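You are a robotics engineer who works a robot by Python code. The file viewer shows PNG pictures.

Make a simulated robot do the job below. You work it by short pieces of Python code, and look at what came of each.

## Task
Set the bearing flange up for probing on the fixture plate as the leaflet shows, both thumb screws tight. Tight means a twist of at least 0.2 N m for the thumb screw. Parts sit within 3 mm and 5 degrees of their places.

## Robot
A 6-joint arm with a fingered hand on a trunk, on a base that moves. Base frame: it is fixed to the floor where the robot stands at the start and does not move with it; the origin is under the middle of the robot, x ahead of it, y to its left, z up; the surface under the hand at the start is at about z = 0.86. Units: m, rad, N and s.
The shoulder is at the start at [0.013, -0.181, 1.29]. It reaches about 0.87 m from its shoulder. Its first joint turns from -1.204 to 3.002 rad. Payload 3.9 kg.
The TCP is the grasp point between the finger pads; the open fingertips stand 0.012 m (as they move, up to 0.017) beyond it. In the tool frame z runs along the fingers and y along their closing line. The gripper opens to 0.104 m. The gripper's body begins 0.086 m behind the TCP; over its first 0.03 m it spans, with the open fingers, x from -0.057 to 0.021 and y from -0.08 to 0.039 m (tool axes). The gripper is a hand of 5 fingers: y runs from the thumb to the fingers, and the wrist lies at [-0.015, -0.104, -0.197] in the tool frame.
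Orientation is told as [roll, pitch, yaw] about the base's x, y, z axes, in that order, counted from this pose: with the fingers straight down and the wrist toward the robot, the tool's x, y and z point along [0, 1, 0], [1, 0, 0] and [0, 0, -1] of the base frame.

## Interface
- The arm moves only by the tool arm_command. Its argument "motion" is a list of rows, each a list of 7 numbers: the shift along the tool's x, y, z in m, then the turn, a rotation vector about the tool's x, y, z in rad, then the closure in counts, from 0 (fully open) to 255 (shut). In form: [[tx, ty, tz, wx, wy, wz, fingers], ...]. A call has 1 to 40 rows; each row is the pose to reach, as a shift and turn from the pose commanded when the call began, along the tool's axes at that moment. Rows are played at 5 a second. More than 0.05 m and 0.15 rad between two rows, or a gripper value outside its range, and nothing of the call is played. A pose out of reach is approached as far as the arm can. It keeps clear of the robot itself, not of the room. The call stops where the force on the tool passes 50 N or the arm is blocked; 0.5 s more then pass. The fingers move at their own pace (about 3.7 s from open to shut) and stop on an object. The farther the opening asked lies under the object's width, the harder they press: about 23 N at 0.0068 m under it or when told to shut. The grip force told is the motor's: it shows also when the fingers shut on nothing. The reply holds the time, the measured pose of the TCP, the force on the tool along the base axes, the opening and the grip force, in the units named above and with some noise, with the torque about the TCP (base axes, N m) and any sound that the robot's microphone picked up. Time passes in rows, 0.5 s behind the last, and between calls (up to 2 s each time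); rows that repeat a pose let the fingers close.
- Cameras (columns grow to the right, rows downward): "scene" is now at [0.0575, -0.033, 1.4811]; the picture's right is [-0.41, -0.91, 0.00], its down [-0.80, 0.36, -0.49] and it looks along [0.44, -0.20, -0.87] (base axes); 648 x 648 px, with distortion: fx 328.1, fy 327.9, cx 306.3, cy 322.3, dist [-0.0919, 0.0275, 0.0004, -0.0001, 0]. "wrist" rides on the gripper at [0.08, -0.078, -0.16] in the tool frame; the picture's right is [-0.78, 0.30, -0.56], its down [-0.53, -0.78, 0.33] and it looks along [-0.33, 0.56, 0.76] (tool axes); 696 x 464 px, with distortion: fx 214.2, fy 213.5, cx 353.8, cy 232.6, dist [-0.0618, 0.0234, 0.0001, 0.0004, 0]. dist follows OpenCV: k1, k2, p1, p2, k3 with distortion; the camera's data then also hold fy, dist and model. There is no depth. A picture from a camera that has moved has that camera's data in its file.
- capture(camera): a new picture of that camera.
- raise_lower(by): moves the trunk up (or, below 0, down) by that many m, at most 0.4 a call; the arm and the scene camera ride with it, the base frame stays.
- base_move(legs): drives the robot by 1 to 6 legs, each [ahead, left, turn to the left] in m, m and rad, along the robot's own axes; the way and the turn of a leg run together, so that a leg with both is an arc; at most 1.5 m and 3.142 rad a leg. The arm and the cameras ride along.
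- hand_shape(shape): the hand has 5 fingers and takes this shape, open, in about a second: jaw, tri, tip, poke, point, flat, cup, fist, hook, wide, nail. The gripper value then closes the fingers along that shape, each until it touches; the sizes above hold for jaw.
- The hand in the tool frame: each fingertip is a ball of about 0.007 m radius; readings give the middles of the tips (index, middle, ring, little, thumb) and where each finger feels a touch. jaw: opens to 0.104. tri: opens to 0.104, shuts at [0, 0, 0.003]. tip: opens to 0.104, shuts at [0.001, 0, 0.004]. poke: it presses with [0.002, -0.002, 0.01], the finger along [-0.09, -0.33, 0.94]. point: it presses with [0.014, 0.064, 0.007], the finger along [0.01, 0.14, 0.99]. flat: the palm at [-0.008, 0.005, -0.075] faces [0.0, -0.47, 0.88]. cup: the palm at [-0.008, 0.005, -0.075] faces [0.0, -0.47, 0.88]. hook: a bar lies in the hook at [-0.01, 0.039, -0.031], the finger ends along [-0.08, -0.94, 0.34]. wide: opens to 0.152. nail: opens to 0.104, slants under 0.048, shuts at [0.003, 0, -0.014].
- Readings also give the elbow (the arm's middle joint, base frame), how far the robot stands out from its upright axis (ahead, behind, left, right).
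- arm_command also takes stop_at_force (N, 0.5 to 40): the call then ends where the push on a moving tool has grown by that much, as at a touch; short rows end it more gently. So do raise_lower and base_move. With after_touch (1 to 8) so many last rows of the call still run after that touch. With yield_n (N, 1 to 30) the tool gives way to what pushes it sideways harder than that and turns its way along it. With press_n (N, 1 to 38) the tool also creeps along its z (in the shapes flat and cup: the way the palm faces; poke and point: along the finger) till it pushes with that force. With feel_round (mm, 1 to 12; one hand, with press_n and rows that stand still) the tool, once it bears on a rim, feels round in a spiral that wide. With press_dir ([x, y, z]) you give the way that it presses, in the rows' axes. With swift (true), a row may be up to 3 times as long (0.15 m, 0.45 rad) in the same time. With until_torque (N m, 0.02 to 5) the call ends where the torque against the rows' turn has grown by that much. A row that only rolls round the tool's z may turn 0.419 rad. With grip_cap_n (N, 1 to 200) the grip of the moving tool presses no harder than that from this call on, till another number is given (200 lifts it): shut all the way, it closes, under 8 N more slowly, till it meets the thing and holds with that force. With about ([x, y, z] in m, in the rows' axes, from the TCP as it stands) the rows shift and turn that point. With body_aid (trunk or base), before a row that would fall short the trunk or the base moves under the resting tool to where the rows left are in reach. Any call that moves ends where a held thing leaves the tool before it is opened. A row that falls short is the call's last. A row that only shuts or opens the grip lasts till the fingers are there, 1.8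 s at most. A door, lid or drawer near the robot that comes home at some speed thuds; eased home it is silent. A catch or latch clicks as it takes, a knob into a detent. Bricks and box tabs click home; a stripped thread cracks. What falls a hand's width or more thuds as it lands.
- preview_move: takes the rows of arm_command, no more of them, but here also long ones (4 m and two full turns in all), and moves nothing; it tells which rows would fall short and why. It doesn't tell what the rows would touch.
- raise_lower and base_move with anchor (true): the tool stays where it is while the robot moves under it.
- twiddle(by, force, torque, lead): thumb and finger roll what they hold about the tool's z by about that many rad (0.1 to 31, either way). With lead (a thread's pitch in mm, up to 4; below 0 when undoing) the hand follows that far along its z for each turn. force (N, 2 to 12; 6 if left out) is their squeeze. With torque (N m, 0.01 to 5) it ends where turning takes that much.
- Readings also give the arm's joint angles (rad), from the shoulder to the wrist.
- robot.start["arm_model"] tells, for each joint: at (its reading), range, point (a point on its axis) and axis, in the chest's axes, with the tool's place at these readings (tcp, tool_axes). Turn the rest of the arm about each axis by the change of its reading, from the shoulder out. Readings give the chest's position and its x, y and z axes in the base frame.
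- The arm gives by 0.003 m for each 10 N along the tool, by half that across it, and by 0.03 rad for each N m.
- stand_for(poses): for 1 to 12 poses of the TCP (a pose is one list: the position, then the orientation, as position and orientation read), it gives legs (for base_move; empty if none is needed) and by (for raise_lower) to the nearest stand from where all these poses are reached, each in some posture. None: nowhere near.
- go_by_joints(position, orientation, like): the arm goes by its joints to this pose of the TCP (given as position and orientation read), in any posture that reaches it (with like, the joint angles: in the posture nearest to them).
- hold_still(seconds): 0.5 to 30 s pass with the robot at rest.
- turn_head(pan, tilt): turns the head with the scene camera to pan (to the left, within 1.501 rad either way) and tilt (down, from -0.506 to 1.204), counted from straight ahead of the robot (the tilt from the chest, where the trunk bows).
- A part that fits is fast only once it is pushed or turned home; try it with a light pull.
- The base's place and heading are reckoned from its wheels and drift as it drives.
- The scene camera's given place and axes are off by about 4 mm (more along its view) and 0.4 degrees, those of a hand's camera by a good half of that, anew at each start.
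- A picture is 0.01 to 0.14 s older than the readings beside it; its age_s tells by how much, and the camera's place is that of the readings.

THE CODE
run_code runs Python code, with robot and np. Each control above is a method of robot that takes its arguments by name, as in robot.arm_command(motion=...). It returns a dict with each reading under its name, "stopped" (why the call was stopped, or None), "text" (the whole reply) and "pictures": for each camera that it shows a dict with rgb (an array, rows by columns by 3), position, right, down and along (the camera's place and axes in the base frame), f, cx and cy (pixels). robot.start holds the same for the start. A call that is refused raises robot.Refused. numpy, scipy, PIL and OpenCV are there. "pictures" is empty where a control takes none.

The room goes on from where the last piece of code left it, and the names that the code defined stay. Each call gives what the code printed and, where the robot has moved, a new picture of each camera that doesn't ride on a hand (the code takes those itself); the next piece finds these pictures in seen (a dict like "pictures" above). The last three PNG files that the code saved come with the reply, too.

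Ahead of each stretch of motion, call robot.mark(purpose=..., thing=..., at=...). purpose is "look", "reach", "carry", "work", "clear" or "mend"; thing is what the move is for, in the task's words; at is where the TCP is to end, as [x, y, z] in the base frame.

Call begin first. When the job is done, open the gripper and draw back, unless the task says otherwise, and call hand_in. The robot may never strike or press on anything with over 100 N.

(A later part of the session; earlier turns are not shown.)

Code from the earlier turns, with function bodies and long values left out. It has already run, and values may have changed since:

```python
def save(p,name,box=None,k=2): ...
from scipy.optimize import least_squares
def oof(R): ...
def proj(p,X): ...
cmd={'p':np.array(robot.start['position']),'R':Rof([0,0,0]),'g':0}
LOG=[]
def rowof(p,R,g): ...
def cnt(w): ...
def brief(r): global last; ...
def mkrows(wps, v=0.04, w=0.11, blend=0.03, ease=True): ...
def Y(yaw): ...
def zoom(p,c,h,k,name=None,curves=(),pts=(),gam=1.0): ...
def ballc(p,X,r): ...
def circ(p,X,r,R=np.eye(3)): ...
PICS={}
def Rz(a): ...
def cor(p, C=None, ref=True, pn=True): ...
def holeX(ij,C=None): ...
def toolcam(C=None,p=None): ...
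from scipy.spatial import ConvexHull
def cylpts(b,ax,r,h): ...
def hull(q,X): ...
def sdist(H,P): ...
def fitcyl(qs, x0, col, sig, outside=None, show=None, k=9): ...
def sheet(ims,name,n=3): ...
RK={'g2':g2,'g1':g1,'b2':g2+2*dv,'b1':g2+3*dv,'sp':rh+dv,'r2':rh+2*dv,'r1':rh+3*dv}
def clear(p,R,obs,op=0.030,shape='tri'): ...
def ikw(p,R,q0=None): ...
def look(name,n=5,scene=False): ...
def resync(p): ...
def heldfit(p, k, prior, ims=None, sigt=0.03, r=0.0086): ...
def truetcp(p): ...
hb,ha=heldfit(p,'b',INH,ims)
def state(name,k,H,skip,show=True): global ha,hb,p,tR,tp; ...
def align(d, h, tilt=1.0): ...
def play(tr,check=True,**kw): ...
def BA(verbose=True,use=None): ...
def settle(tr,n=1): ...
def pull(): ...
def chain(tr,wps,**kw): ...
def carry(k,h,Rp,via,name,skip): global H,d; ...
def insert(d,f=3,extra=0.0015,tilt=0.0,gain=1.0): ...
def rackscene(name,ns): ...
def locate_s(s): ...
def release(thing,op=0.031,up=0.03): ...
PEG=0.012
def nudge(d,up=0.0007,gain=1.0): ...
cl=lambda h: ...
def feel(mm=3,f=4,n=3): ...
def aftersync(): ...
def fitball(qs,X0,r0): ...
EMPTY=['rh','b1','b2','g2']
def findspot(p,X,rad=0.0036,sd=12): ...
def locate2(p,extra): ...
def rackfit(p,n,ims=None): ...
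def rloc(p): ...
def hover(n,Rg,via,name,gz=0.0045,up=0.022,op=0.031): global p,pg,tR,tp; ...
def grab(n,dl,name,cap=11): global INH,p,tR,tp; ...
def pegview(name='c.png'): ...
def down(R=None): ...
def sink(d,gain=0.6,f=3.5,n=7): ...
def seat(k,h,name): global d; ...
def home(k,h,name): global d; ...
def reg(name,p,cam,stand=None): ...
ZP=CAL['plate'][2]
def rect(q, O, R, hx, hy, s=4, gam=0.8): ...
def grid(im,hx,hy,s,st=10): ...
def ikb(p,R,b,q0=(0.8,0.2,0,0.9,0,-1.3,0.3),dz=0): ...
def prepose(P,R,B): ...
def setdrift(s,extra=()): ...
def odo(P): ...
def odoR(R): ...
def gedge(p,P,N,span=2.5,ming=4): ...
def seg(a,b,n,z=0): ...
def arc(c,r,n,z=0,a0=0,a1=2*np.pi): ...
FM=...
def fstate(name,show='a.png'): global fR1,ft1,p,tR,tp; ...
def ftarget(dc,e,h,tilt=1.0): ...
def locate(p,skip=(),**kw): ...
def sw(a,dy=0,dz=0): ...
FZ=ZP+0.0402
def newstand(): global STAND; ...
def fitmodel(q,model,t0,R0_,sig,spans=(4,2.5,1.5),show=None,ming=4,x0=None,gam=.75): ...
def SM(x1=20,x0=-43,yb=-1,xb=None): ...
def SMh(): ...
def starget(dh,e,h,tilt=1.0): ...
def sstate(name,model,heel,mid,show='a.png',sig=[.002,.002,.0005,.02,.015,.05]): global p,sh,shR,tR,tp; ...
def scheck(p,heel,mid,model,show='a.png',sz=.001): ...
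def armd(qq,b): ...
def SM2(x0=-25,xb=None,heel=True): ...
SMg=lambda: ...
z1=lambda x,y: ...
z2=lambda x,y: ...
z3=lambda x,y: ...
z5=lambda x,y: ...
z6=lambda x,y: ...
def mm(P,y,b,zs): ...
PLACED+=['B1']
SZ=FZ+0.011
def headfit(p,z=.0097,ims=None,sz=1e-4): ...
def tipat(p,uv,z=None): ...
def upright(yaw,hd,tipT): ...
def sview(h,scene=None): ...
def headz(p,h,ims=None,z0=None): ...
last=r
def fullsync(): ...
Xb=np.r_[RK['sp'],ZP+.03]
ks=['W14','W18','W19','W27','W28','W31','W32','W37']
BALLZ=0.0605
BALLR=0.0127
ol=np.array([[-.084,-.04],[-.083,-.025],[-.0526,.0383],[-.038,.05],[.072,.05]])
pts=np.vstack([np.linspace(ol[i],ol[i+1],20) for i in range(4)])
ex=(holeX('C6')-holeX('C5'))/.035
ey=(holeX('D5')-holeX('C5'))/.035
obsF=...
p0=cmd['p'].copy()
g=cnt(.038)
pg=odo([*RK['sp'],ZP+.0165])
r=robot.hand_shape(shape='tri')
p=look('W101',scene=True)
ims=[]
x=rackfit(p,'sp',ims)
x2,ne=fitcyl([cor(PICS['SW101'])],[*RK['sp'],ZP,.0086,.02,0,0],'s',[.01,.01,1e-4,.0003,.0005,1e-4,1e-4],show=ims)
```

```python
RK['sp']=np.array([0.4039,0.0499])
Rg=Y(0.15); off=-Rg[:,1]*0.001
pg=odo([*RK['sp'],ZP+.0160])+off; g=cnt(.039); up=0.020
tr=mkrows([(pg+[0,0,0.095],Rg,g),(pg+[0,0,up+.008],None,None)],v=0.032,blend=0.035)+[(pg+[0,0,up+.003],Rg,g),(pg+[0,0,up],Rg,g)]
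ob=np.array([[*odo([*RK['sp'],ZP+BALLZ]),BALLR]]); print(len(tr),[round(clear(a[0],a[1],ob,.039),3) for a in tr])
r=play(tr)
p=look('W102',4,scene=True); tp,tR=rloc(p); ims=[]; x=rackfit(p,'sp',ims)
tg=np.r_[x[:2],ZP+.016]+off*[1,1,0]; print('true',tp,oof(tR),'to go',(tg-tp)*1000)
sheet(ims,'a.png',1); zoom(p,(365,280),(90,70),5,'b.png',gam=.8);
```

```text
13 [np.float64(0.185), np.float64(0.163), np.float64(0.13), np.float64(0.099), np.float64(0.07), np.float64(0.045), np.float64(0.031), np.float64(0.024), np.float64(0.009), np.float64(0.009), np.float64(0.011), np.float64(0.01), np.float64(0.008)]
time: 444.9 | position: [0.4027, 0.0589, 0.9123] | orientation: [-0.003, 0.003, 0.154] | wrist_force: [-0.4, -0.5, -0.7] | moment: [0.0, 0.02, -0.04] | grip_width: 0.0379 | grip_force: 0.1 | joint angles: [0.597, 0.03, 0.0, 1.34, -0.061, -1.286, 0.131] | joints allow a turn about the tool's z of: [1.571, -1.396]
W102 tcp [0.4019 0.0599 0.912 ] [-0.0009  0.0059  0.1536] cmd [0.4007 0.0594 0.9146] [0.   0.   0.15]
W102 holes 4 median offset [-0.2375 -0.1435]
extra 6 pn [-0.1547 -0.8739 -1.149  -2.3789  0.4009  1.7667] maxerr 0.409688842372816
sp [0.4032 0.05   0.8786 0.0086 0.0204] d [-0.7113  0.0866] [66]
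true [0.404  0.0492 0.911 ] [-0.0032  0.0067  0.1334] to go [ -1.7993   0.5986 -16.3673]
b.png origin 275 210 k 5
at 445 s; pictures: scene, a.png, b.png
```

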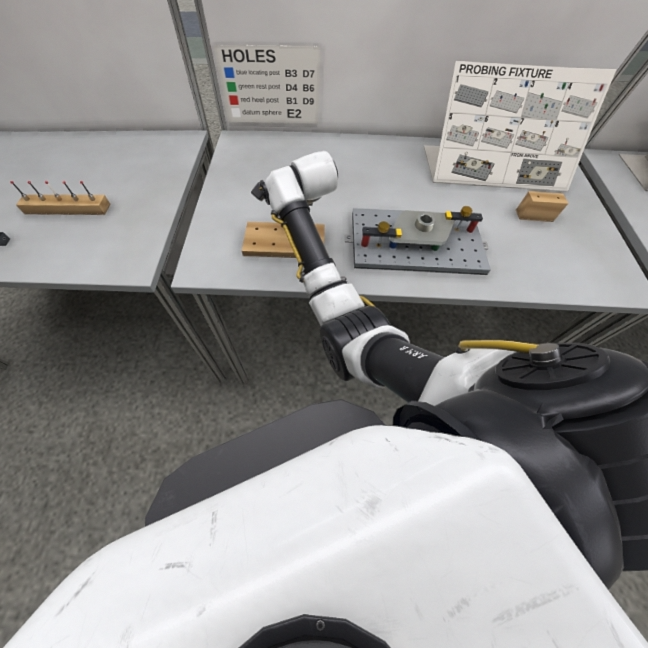

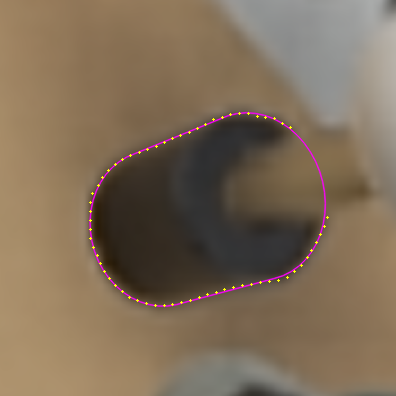

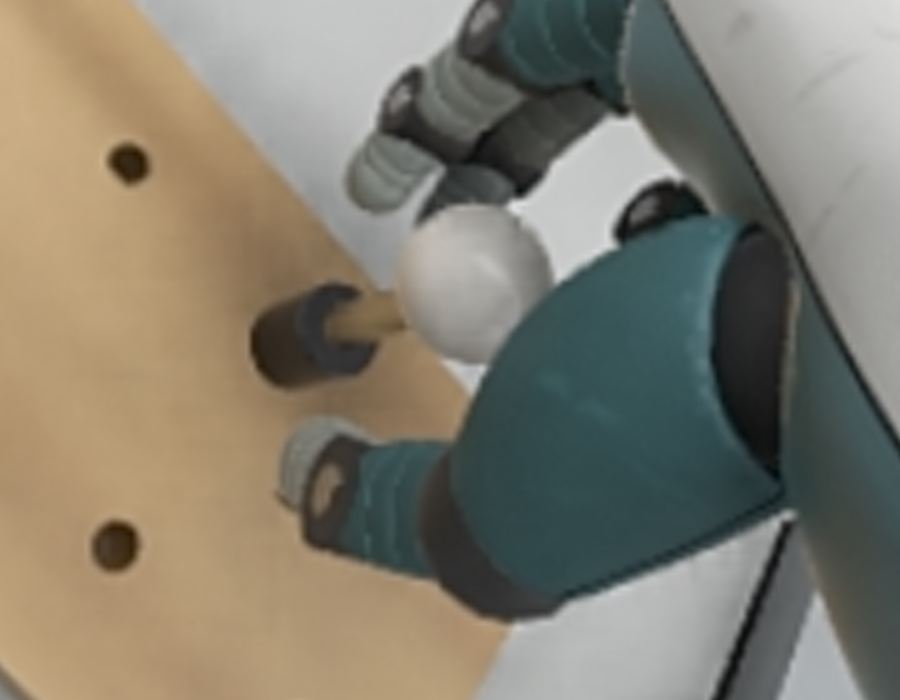

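```python
dl=odoR(np.eye(3))@(tg-tp)
tgt=0.45*pg+0.55*(cmd['p']+dl); R=cmd['R']
r=play(mkrows([(tgt,None,cnt(.033))],v=0.009)+[(tgt,R,255),(tgt,R,255)],grip_cap_n=11); print(r['fingertips'])
p=look('W103',4); tp,tR=rloc(p); ims=[]; x=rackfit(p,'sp',ims); INH=tR.T@(x[:3]-tp); print('INH',INH*1000,'tp',tp)
sheet(ims,'a.png',1); c=cor(p); zoom(p,(365,280),(90,70),5,'b.png',[ballc(c,np.r_[x[:2],ZP+BALLZ],BALLR)],gam=.8);
```

```text
time: 448.0 | position: [0.3999, 0.0598, 0.8967] | orientation: [-0.003, 0.003, 0.154] | wrist_force: [1.0, -0.7, 0.6] | mean force: [0.58, 0.18, -0.12] | moment: [0.03, 0.0, -0.01] | grip_width: 0.0119 | grip_force: 7.9 | touch: [[0.0062, 0.0091, 0.0037], [-0.0053, 0.009, 0.0032], -, -, [0.0002, -0.0068, 0.0029]] | joint angles: [0.574, 0.026, 0.0, 1.321, -0.065, -1.244, 0.134] | joints allow a turn about the tool's z of: [1.571, -1.396]
[[0.0096, 0.0136, 0.0046], [-0.0092, 0.0129, 0.0047], [-0.0249, -0.0061, -0.0621], [-0.0358, -0.0073, -0.0676], [-0.0001, -0.013, 0.0037]]
W103 tcp [0.4002 0.0604 0.8949] [-0.0018  0.0036  0.1537] cmd [0.3997 0.0597 0.8966] [0.   0.   0.15]
W103 holes 2 median offset [-0.3962 -1.8725]
extra 6 pn [-1.3008 -1.0603 -0.7339 -2.1813  0.8053  0.9994] maxerr 0.35907456305471896
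sp [0.4027 0.0494 0.8786 0.0087 0.0201] d [-1.1695 -0.466 ] [35]
INH [-0.2439  1.7379 15.5753] tp [0.401  0.0495 0.8942]
b.png origin 275 210 k 5
at 448 s; pictures: scene, a.png, b.png
```

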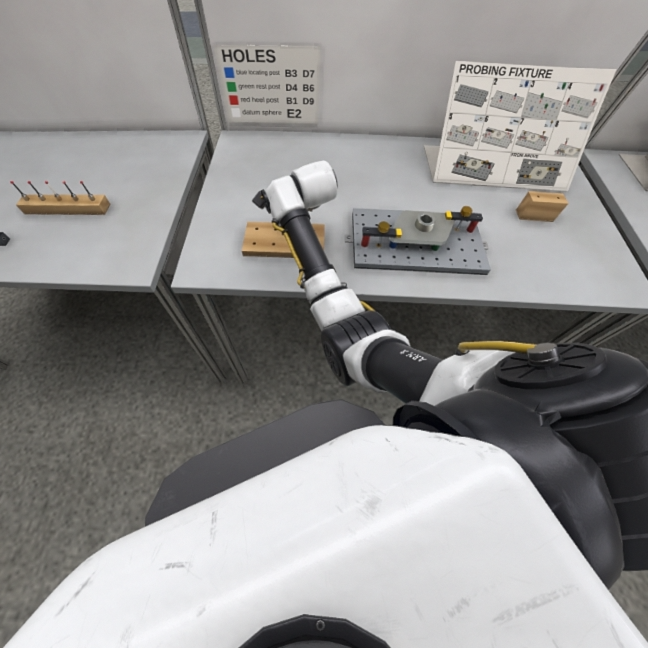

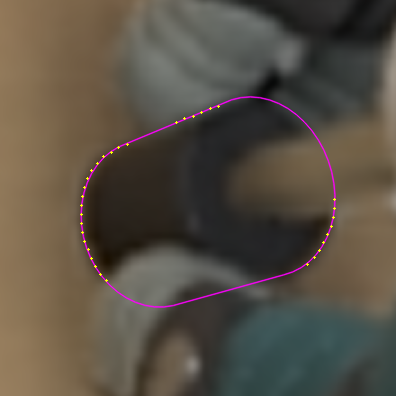

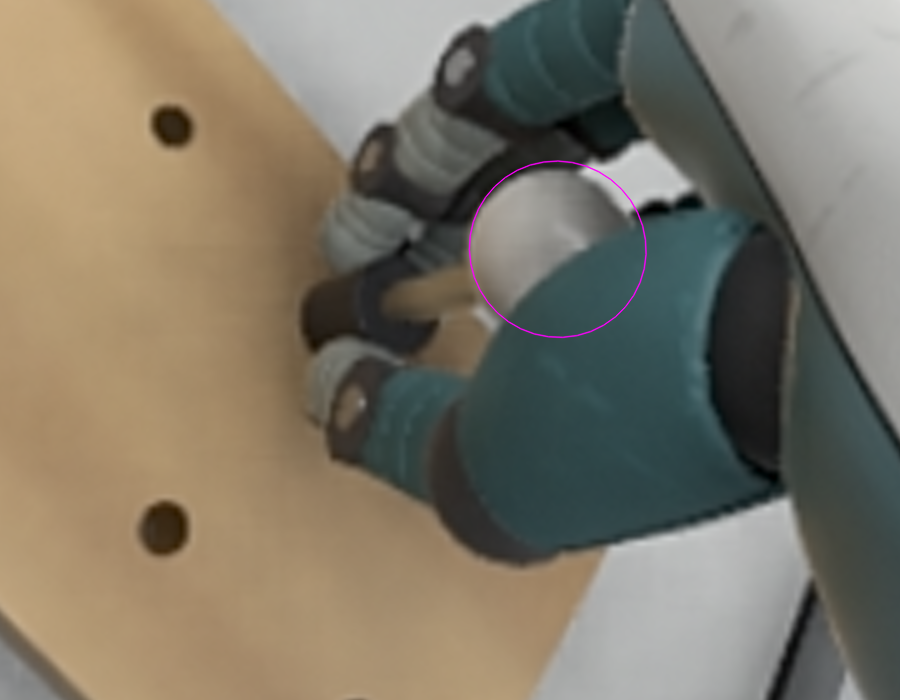

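```python
EMPTY.append('sp')
H=holeX('E2'); Rp=Y(0.05); INH=np.array([-0.0002,0.001,0.0156])
robot.mark(purpose='carry',thing='datum sphere',at=list(odo(H)-Rp@INH))
pa=odo(H)+[0,0,PEG+0.0075]-Rp@INH; p0=cmd['p'].copy()
tr=chain(pull(),[(p0+[0,0,0.055],None,None),(pa+[0,0,0.04],Rp,None),(pa+[0,0,.012],None,None)],v=0.028)
tr+=[(pa+[0,0,z],Rp,255) for z in(.007,.003,0)]
r=play(tr); print(r['fingertips']); d=state('W104','s',H,PLACED+['E2'])
c=cor(p); B_=tp+tR@hb; A_=tR@ha
zoom(p,(355,275),(70,50),7,'b.png',[ballc(c,B_+BALLZ*A_,.0125),circ(c,H,.003),circ(c,B_-PEG*A_,.0028)],gam=.7);
```

```text
time: 452.4 | position: [0.429, -0.1604, 0.9154] | orientation: [-0.005, -0.001, 0.049] | wrist_force: [-0.3, -0.2, 0.0] | moment: [0.01, 0.01, 0.01] | grip_width: 0.0117 | grip_force: 8.1 | touch: [[0.0057, 0.0093, 0.0038], [-0.0049, 0.0094, 0.003], -, -, [0.0002, -0.0075, 0.0027]] | joint angles: [0.562, 0.497, 0.0, 1.255, 0.372, -1.194, 0.091] | joints allow a turn about the tool's z of: [1.571, -0.873]
[[0.0096, 0.0136, 0.0046], [-0.0092, 0.0129, 0.0047], [-0.0247, -0.0044, -0.0647], [-0.0378, -0.0062, -0.071], [-0.0001, -0.013, 0.0037]]
W104 tcp [ 0.4276 -0.1576  0.9143] [-0.0039  0.0024  0.051 ] cmd [ 0.4263 -0.1596  0.9137] [0.   0.   0.05]
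W104 holes 7 median offset [-1.2899 -0.8587]
pn [ 0.0364 -1.5626 -0.3072  0.3839  0.2941  0.0253] err 0.05 0.11
held: base [ 0.201   1.2942 15.4398] axis [-0.0312  0.0074 -1.    ] 35
TCP true [ 0.425  -0.1693  0.914 ] err vs cmd [-1.2783 -9.6497  0.2445] 
TIP rel hole [1.4125 1.1368 7.9059] axis [ 0.0109 -0.0274  0.9996]
b.png origin 285 225 k 7
at 452 s; pictures: scene, a.png, b.png
```

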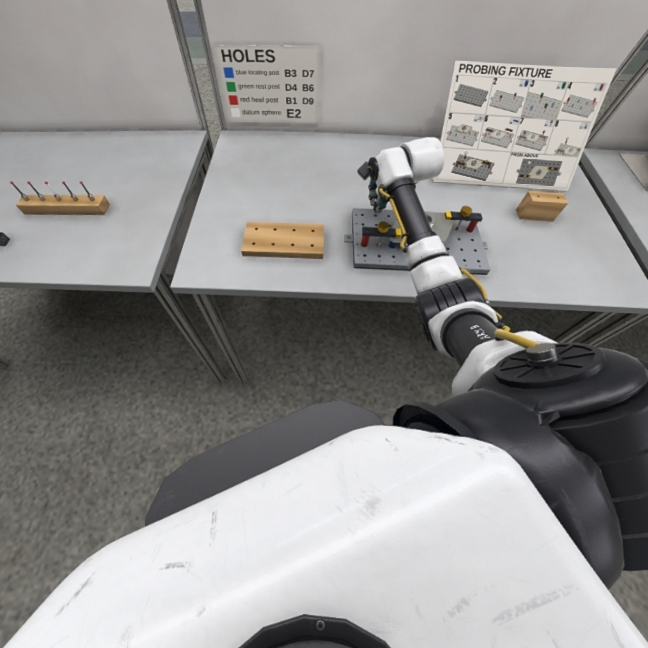

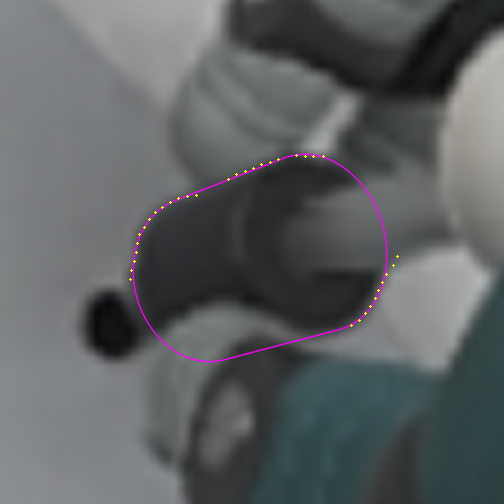

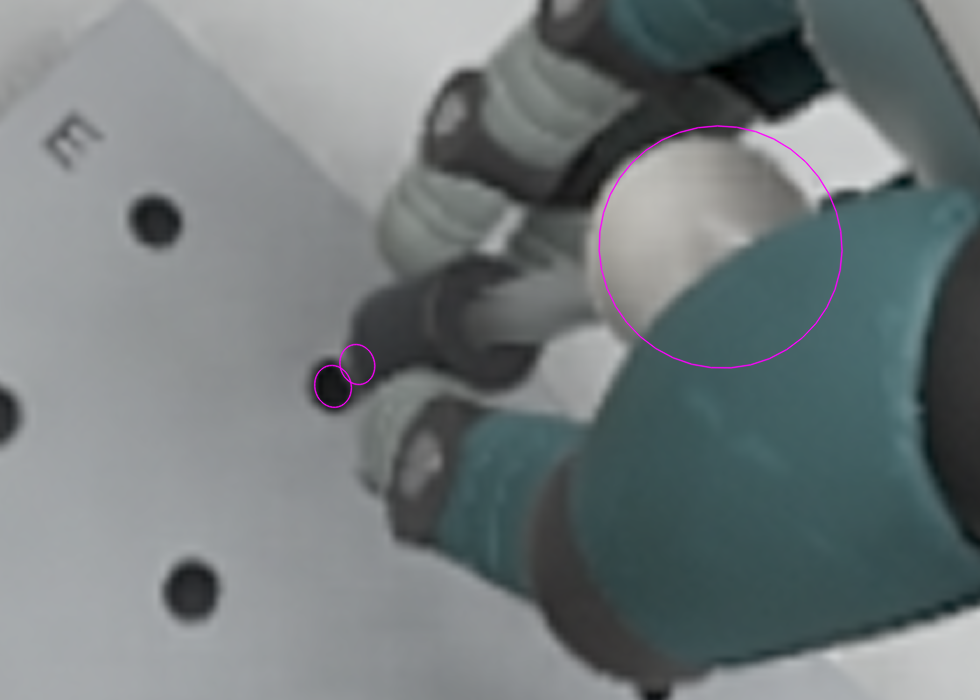

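```python
p=look('W105',8,scene=True); tp,tR=locate(p,skip=PLACED+['E2']); q=toolcam(p=p)
# ball edge points by strongest radial gradient
cc=np.array([285+702/7,225+252/7]); E=[]
gr=p['fl'].mean(2) if 'fl' in p else p['rgb'].mean(2)
from scipy.ndimage import map_coordinates
for a in np.radians(np.r_[np.arange(165,215,5),np.arange(220,290,5),np.arange(318,336,5)]):
    rr=np.linspace(14,20,61); u=np.array([np.cos(a),np.sin(a)]); v=map_coordinates(gr,[cc[1]+rr*u[1],cc[0]+rr*u[0]],order=3); gd=abs(np.gradient(v)); E.append(cc+rr[gd.argmax()]*u)
E=np.array(E)
def bh(t): 
    ax=np.array([t[0],t[1],-1.]); Hh=ballc(q,np.array([0,0.0012,.0155])+BALLZ*ax,.0125)[:-1]; return Hh[ConvexHull(Hh).vertices]
s=least_squares(lambda t:sdist(bh(t),E),[0.001,0.001],x_scale=.01,loss='soft_l1',f_scale=.3); print(s.x,np.round(s.fun,2))
ha=np.array([*s.x,-1.]); hb,_=heldfit(p,'s',INH,None,sigt=0.01)
d=tp+tR@(hb-PEG*ha)-H; print('tip rel hole',d*1000,'axis',tR@ha)
c=cor(p); B_=tp+tR@hb; A_=tR@ha; Sc=PICS['SW105']; cs=cor(Sc)
cv=lambda c:[ballc(c,B_+BALLZ*A_,.0125),circ(c,H,.0034),circ(c,B_-PEG*A_,.0028),circ(c,B_,.0084)]
sheet([zoom(p,(340,275),20,14,gam=.6),zoom(p,(360,270),56,5,None,cv(c),E,gam=.6),zoom(Sc,proj(cs,B_),20,14,gam=.6),zoom(Sc,proj(cs,B_),20,14,None,cv(cs),gam=.6)],'a.png',2)
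```

```text
W105 tcp [ 0.4276 -0.1576  0.9143] [-0.0039  0.0024  0.051 ] cmd [ 0.4263 -0.1596  0.9137] [0.   0.   0.05]
W105 holes 7 median offset [-1.2909 -0.859 ]
pn [ 0.0373 -1.5608 -0.3063  0.3819  0.2978  0.0297] err 0.05 0.12
[-0.0071 -0.0284] [ 0.14 -0.18 -0.4  -0.41 -0.24 -0.14 -0.58 -0.17 -0.04  0.1   0.06  0.25  0.22 -0.01  0.07  0.05  0.31  0.11 -0.05  0.44 -0.14 -0.24 -0.14  1.45 -0.76 -0.62
 -0.49 -0.64]
held: base [ 0.0682  1.3215 15.3804] axis [-0.0095 -0.0019 -1.    ] 33
tip rel hole [1.8828 0.7302 7.9601] axis [-0.0257 -0.0043  1.0001]
at 452 s; pictures: a.png
```

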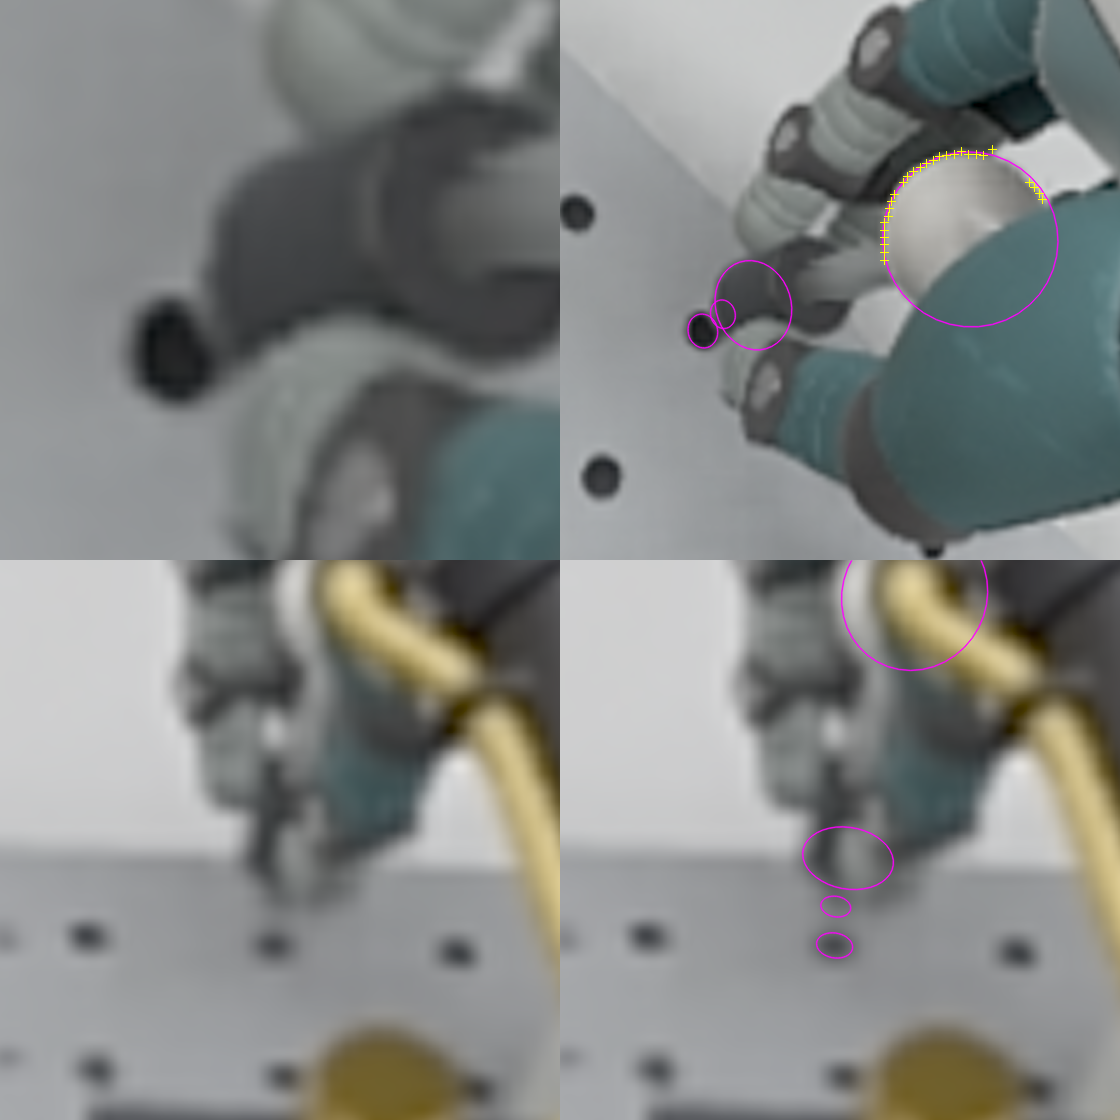

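```python
ha=np.array([-0.008,-0.018,-1.]); d=tp+tR@(hb-PEG*ha)-H
p0=cmd['p'].copy(); mv=np.array([-d[0],-d[1],0])
r=play([(p0+mv*0.9+[0,0,-.0028],cmd['R'],255),(p0+mv*0.9+[0,0,-.0052],cmd['R'],255)])
p=look('W106',5); tp,tR=locate(p,skip=PLACED+['E2']); d=tp+tR@(hb-PEG*ha)-H; print('tip rel hole',d*1000,'axis',tR@ha)
```

```text
time: 453.1 | position: [0.4254, -0.1605, 0.9081] | orientation: [-0.005, -0.001, 0.049] | wrist_force: [-0.3, -0.1, -1.1] | moment: [-0.01, 0.04, -0.02] | grip_width: 0.0116 | grip_force: 7.2 | touch: [[0.0058, 0.0085, 0.0041], [-0.0047, 0.0096, 0.0044], -, -, [0.0001, -0.0073, 0.0023]] | joint angles: [0.55, 0.499, 0.0, 1.253, 0.374, -1.18, 0.093] | joints allow a turn about the tool's z of: [1.571, -0.873]
W106 tcp [ 0.4257 -0.1606  0.9086] [-0.0036  0.0007  0.0509] cmd [ 0.4247 -0.1603  0.9085] [0.   0.   0.05]
W106 holes 6 median offset [ 0.7499 -0.0109]
pn [-0.0772  0.3592 -0.6355  0.2129  0.3834  0.1776] err 0.03 0.07
tip rel hole [-0.2856 -0.2584  1.9468] axis [-0.0168 -0.0051  1.    ]
at 453 s; pictures: scene
```

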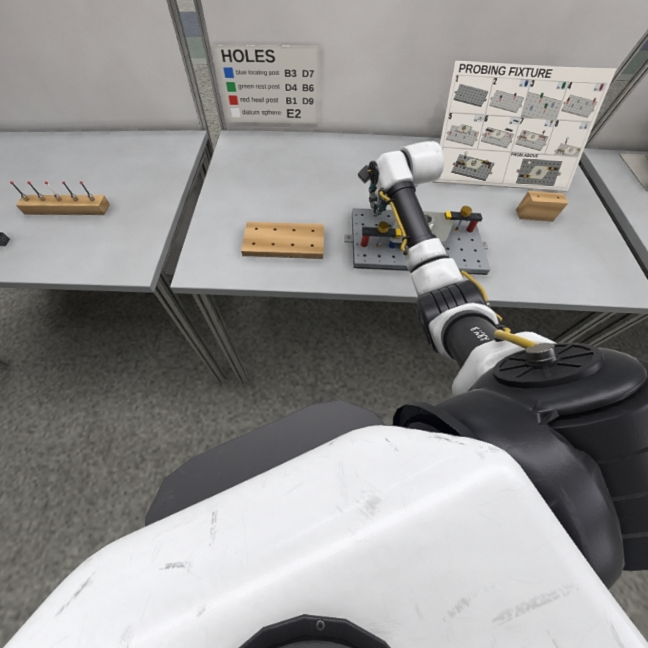

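```python
r=sink(d,gain=1,f=3.2,n=12)
d=state('W107','s',H,PLACED+['E2'])
```

```text
time: 456.0 | position: [0.4258, -0.1585, 0.8956] | orientation: [-0.005, -0.002, 0.049] | wrist_force: [-0.6, 0.7, 3.4] | mean force: [-0.28, -0.13, 0.18] | moment: [0.0, 0.01, 0.0] | grip_width: 0.0114 | grip_force: 11.2 | touch: [[0.006, 0.0098, 0.0044], [-0.0057, 0.0078, 0.003], -, -, [0.0001, -0.0068, 0.0037]] | joint angles: [0.546, 0.487, 0.0, 1.218, 0.368, -1.14, 0.082] | joints allow a turn about the tool's z of: [1.571, -0.873]
W107 tcp [ 0.4253 -0.1592  0.8941] [-0.0043  0.      0.052 ] cmd [ 0.425  -0.16    0.8956] [0.   0.   0.05]
W107 holes 6 median offset [-0.4284  0.9575]
pn [ 0.7133  0.0668  0.1897  0.3066 -0.4957 -0.5465] err 0.05 0.11
held: base [-0.1815  1.186  15.3529] axis [-0.0218  0.0289 -1.    ] 28
TCP true [ 0.4235 -0.1692  0.8944] err vs cmd [-1.5748 -9.2083 -1.249 ] 
TIP rel hole [ -0.4449   0.6545 -11.6157] axis [ 0.0289 -0.0169  0.9994]
at 456 s; pictures: scene, a.png
```

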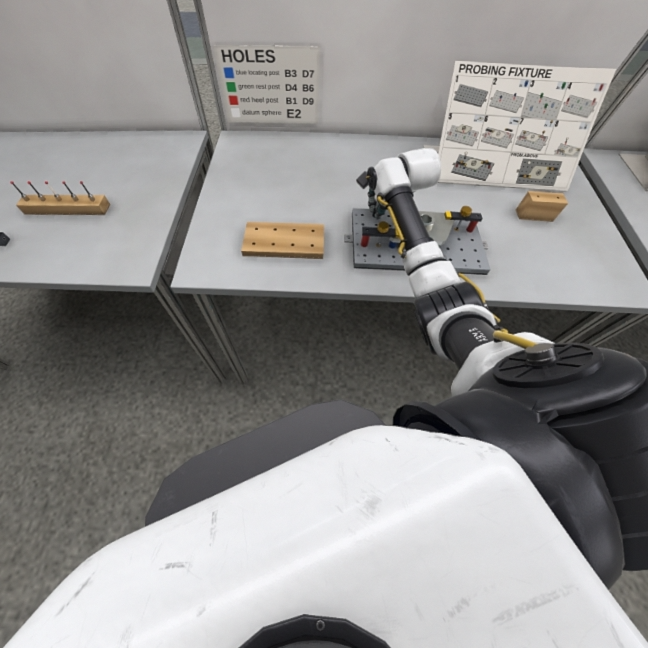

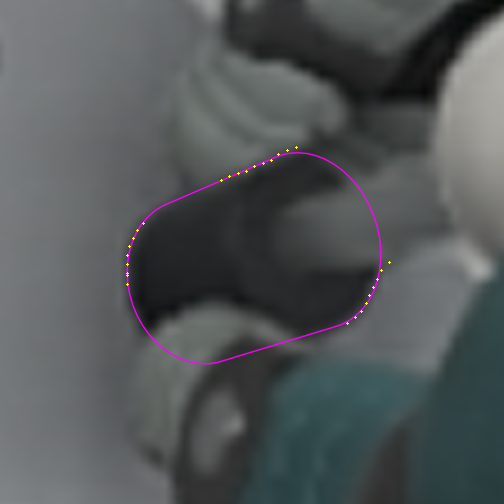

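```python
p0=cmd['p'].copy(); g=cnt(.046); pe=np.array([0.17,-0.42,1.06]); Re=Y(0.0)
print(ikw(pe,Re))
robot.mark(purpose='clear',thing='datum sphere',at=list(pe))
tr=[(p0+[0,0,.0007],cmd['R'],g)]*3+[(p0+[0,0,z],cmd['R'],g) for z in(0.004,.014)]
tr=chain(tr,[(p0+[0,-.004,.125],None,None),(pe,Re,cnt(.08))],v=0.032,blend=0.035)
ob=np.array([[*odo(H+[0,0,BALLZ]),BALLR]]); print(len(tr),[round(float(clear(a[0],a[1],ob,.044)),3) for a in tr])
r=play(tr)
p=look('W108',8,scene=True); tp,tR=locate(p,skip=PLACED+['E2']); Sc=PICS['SW108']
save(p['rgb'],'b.png'); zoom(Sc,(420,225),(90,60),7,'a.png',gam=.8);
```

```text
(array([-0.2546,  1.676 ,  0.    ,  0.9356,  2.1836, -1.0528, -0.5114]), -9)
22 [0.006, 0.006, 0.006, 0.005, 0.007, 0.011, 0.008, 0.02, 0.044, 0.058, 0.067, 0.084, 0.106, 0.132, 0.159, 0.188, 0.218, 0.248, 0.279, 0.31, 0.331, 0.339]
Traceback (most recent call last):
  File "code131", line 7, in <module>
    r=play(tr)
  File "code27", line 6, in play
    if not tx.startswith('every'): raise RuntimeError(tx)
                                   ^^^^^^^^^^^^^^^^^^^^^^
RuntimeError: would fall short: row 14, 15, 16, 17, 18, 19, 20, 21, 22 (row 14: the arm can't take that pose from this posture; short by 0.007 m and 0.0 rad; the last pose is in reach with the trunk moved by -0.35 m; with body_aid the robot looks for a place from which the rows are in reach)
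fingertips at the last pose, as now bent (base frame): [[0.184, -0.412, 1.054], [0.184, -0.429, 1.055], [0.168, -0.445, 1.123], [0.166, -0.457, 1.129], [0.159, -0.42, 1.055]]
at 456 s; pictures: scene
```

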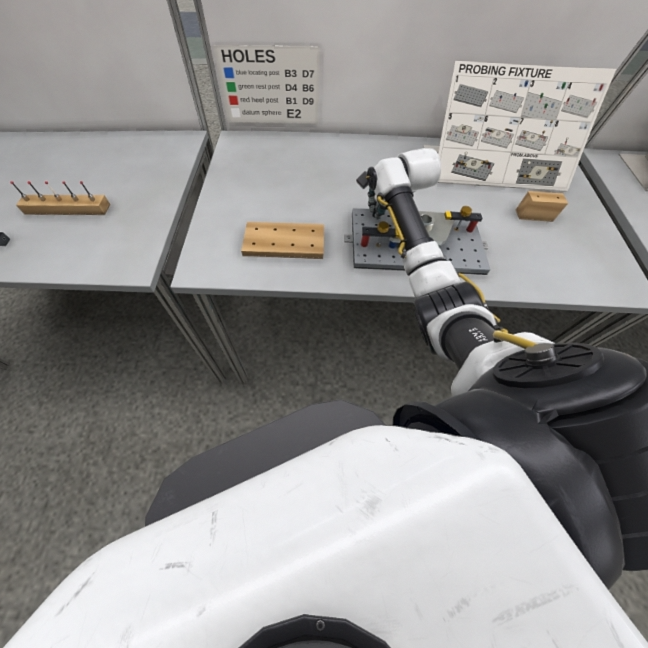

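```python
def retreat(pe,yw):
    tr=[(p0+[0,0,.0007],cmd['R'],g)]*2+[(p0+[0,0,z],cmd['R'],g) for z in(0.004,.014)]
    return chain(tr,[(p0+[0,-.004,.125],None,None),(pe,Y(yw),cnt(.08))],v=0.032,blend=0.035)
for pe in([0.2,-0.36,1.04],[0.25,-0.3,1.04],[0.25,-0.17,1.04]):
    for yw in(-.1,-.35,-.6):
        tr=retreat(np.array(pe),yw); print(pe,yw,ikw(np.array(pe),Y(yw)),robot.preview_move(motion=[rowof(*a) for a in tr])['text'][:60])
```

```text
[0.2, -0.36, 1.04] -0.1 (array([-0.1272,  1.5398,  0.    ,  1.4967,  1.398 , -1.0307,  0.3584]), -9) would fall short: row 13, 14, 15, 16, 17, 18, 19 (row 13: th
[0.2, -0.36, 1.04] -0.35 (array([-0.1258,  1.4695,  0.    ,  1.6793,  1.0171, -1.2082,  0.872 ]), -9) would fall short: row 13, 14, 15, 16, 17, 18, 19 (row 13: th
[0.2, -0.36, 1.04] -0.6 (array([-0.1436,  1.423 ,  0.    ,  1.7979,  0.8113, -1.3963,  1.2316]), -9) would fall short: row 14, 15, 16, 17, 18, 19 (row 14: the ar
[0.25, -0.3, 1.04] -0.1 (array([-0.1247,  1.4709,  0.    ,  1.7853,  1.0555, -1.0745,  0.7324]), -9) would fall short: row 14, 15, 16, 17 (row 14: the arm can't 
[0.25, -0.3, 1.04] -0.35 (array([-0.1331,  1.422 ,  0.    ,  1.8805,  0.8392, -1.2456,  1.0805]), -9) would fall short: row 14, 15, 16, 17 (row 14: the arm can't 
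[0.25, -0.3, 1.04] -0.6 (array([-0.1366,  1.3886,  0.    ,  1.943 ,  0.7262, -1.4133,  1.3486]), -9) would fall short: row 14, 15, 16, 17 (row 14: the arm can't 
[0.25, -0.17, 1.04] -0.1 (array([-0.1495,  1.3377,  0.    ,  2.2057,  0.7231, -1.2842,  1.097 ]), -9) would fall short: row 15, 16 (row 15: the arm can't take tha
[0.25, -0.17, 1.04] -0.35 (array([-0.146 ,  1.2945,  0.    ,  2.2482,  0.6334, -1.4467,  1.3197]), -9) would fall short: row 16 (row 16: the arm can't take that po
[0.25, -0.17, 1.04] -0.6 (array([ 0.1588,  0.7737,  0.    ,  2.1797,  0.2726, -1.9004,  1.0854]), np.float64(0.09964776090545824)) every row is in reach
fingertips at the last pose, as now be
at 456 s; pictures: scene
```

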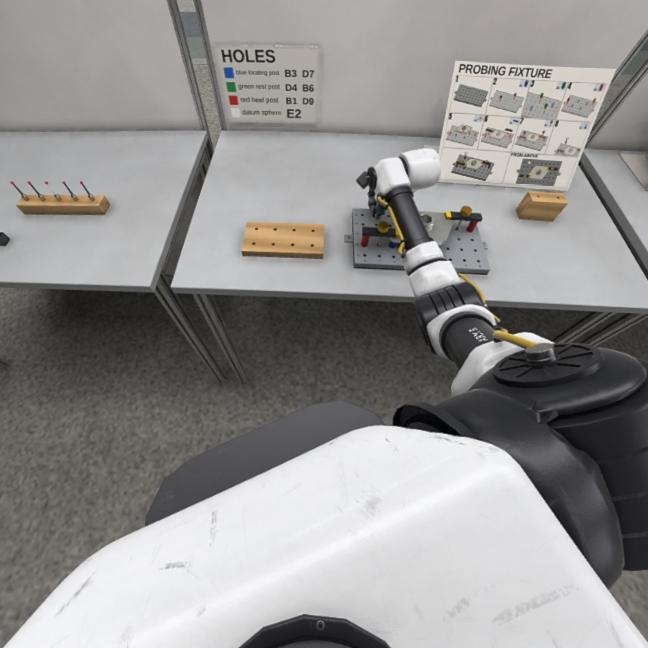

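```python
for pe,yw in(([0.35,0.03,1.04],0.05),([0.35,0.03,1.04],-0.3),([0.33,0.0,1.04],0.05),([0.2,-0.36,1.03],-0.9),([0.22,-0.4,1.03],-0.9),([0.22,-0.4,1.03],-1.1)):
    tr=retreat(np.array(pe),yw); print(pe,yw,ikw(np.array(pe),Y(yw)),robot.preview_move(motion=[rowof(*a) for a in tr])['text'][:40])
```

```text
[0.35, 0.03, 1.04] 0.05 (array([ 0.6218,  0.057 ,  0.    ,  1.7515, -0.0906, -1.7291,  0.1847]), np.float64(0.2700027147112346)) every row is in reach
fingertips at the 
[0.35, 0.03, 1.04] -0.3 (array([ 0.6492, -0.0447,  0.    ,  1.6632, -0.3938, -1.7307,  0.4341]), np.float64(0.17656876740202235)) every row is in reach
fingertips at the 
[0.33, 0.0, 1.04] 0.05 (array([ 0.5519,  0.1496,  0.    ,  1.8699,  0.0026, -1.779 ,  0.212 ]), np.float64(0.22095057960773112)) every row is in reach
fingertips at the 
[0.2, -0.36, 1.03] -0.9 (array([-0.1897,  1.3917,  0.    ,  1.8684,  0.703 , -1.5584,  1.5666]), -9) would fall short: row 14, 15, 16, 17, 18
[0.22, -0.4, 1.03] -0.9 (array([-0.1748,  1.4323,  0.    ,  1.673 ,  0.7881, -1.4   ,  1.4274]), -9) would fall short: row 15, 16, 17, 18, 19
[0.22, -0.4, 1.03] -1.1 (array([-0.1719,  1.422 ,  0.    ,  1.7069,  0.7603, -1.5228,  1.619 ]), -9) would fall short: row 16, 17, 18, 19, 20
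at 456 s; pictures: scene
```

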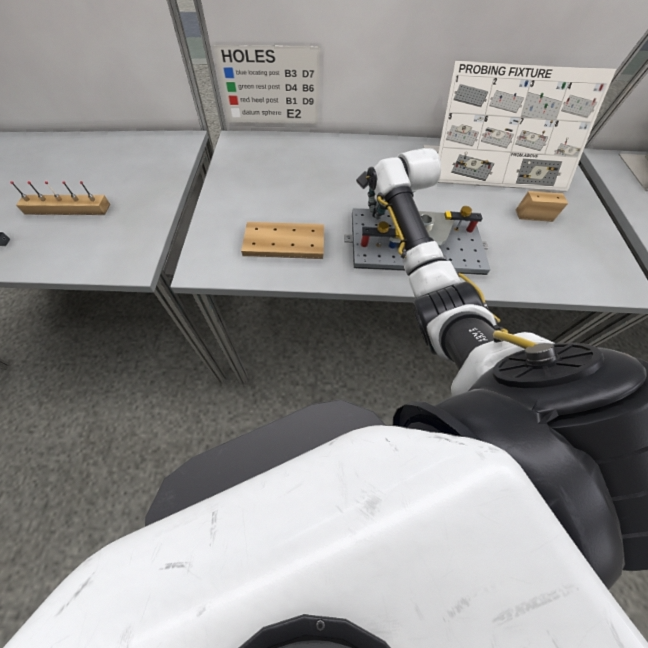

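```python
pe=np.array([0.34,0.03,1.04]); robot.mark(purpose='clear',thing='datum sphere',at=list(pe))
tr=[(p0+[0,0,.0007],cmd['R'],g)]*2+[(p0+[0,0,z],cmd['R'],g) for z in(0.004,.014)]
tr=chain(tr,[(p0+[0,-.004,.135],None,None),(pe,None,cnt(.08))],v=0.03,blend=0.03)
print([round(float(clear(a[0],a[1],ob,.044)),3) for a in tr])
r=play(tr)
p=look('W108',8,scene=True); tp,tR=rloc(p); Sc=PICS['SW108']
save(p['rgb'],'b.png'); zoom(Sc,(420,225),(90,60),7,'a.png',gam=.8);
```

```text
[0.006, 0.006, 0.005, 0.007, 0.01, 0.009, 0.015, 0.036, 0.059, 0.07, 0.076, 0.087, 0.104, 0.124, 0.147, 0.171, 0.188, 0.195]
time: 460.8 | position: [0.3387, 0.0312, 1.036] | orientation: [-0.005, -0.002, 0.049] | wrist_force: [0.8, 0.0, -0.4] | moment: [0.02, -0.01, 0.03] | grip_width: 0.077 | grip_force: 0.0 | joint angles: [0.593, 0.031, 0.0, 1.799, -0.122, -1.745, 0.173] | joints allow a turn about the tool's z of: [1.396, -1.571]
W108 tcp [0.3398 0.031  1.0359] [-0.006   0.0014  0.0504] cmd [0.34 0.03 1.04] [0.   0.   0.05]
W108 holes 12 median offset [ 0.5738 -0.8317]
extra 8 pn [-0.9855 -0.3185 -0.8401  0.5593  0.4246 -0.6792] maxerr 0.3720991901239472
a.png origin 330 165 k 7
at 461 s; pictures: scene, b.png, a.png
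```

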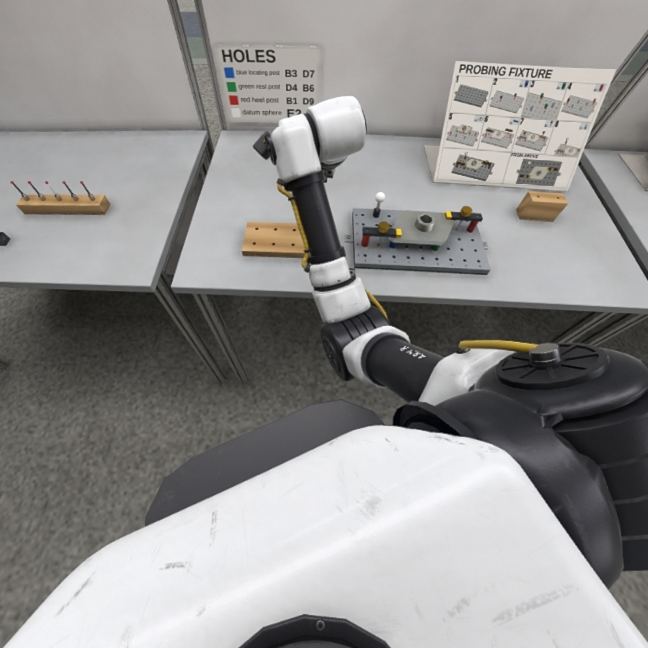

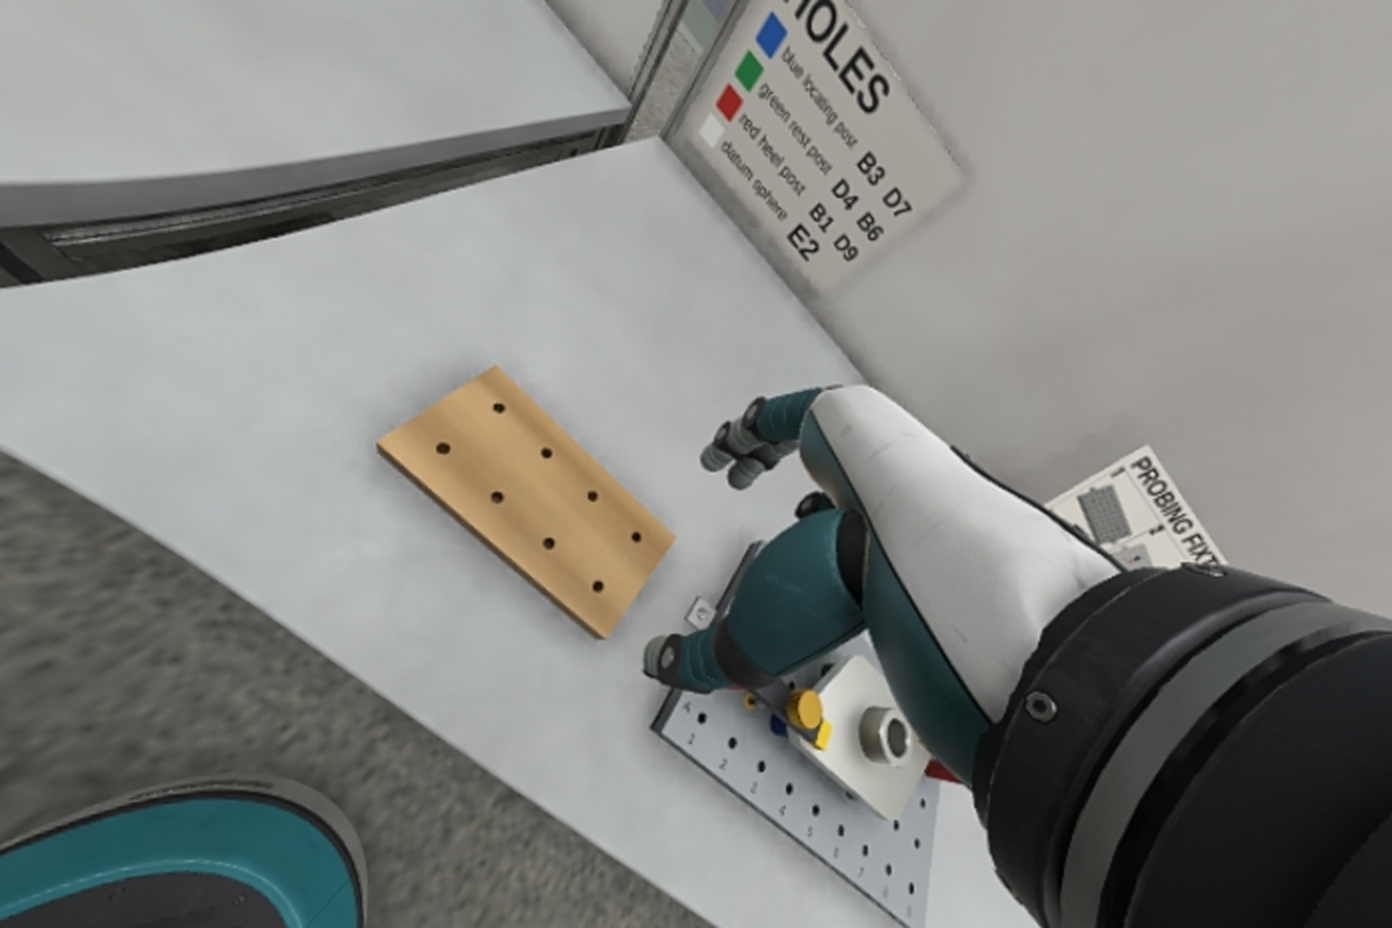

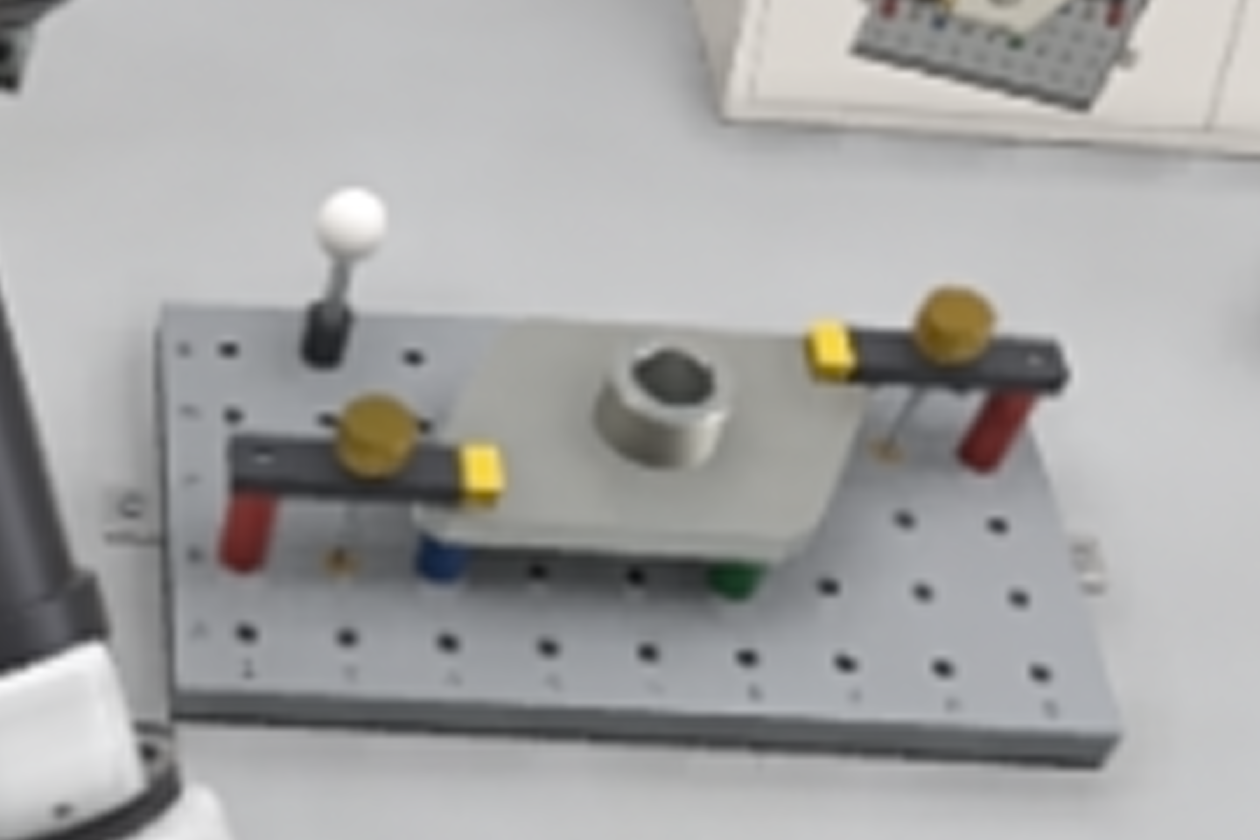

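```python
cs=cor(Sc)
def strapo(h0,sg,z=SZ):
    o=holeX(h0); return np.array([o+a*sg*ex+b*ey+[0,0,z-ZP] for a,b in((-.011,-.011),(.083,-.011),(.083,.011),(-.011,.011),(-.011,-.011))])
def cv(c):
    o=[ballc(c,H+[0,0,BALLZ],.0125),circ(c,H,.0084),proj(c,strapo('B1',1)),proj(c,strapo('D9',-1)),circ(c,holeX('C5')+[0,0,FZ-ZP+.021],.0142)]
    for h in('B2','D8'):
        Hh=hull(c,cylpts(np.r_[holeX(h)[:2],SZ+.005],[0,0,1],.0123,.0118)); o.append(np.r_[Hh,Hh[:1]])
    for h in('B1','B3','B6','D9'): o.append(circ(c,holeX(h),.0084))
    for h in('A1','A5','A9','E1','E3','C9'): o.append(circ(c,holeX(h),.0034))
    return o
zoom(Sc,(420,228),(80,50),9,'a.png',cv(cs),gam=.8)
q=PICS['W101']; sheet([zoom(q,(320,280),60,6,None,cv(cor(q)),gam=.7),zoom(Sc,(530,125),90,4,None,gam=.9)],'b.png',2)
print(fitball([cs],H+[0,0,BALLZ],.0125))
```

```text
a.png origin 340 178 k 9
(array([ 0.5586, -0.2314,  0.8267,  0.0117]), [24])
at 461 s; pictures: a.png, b.png
```

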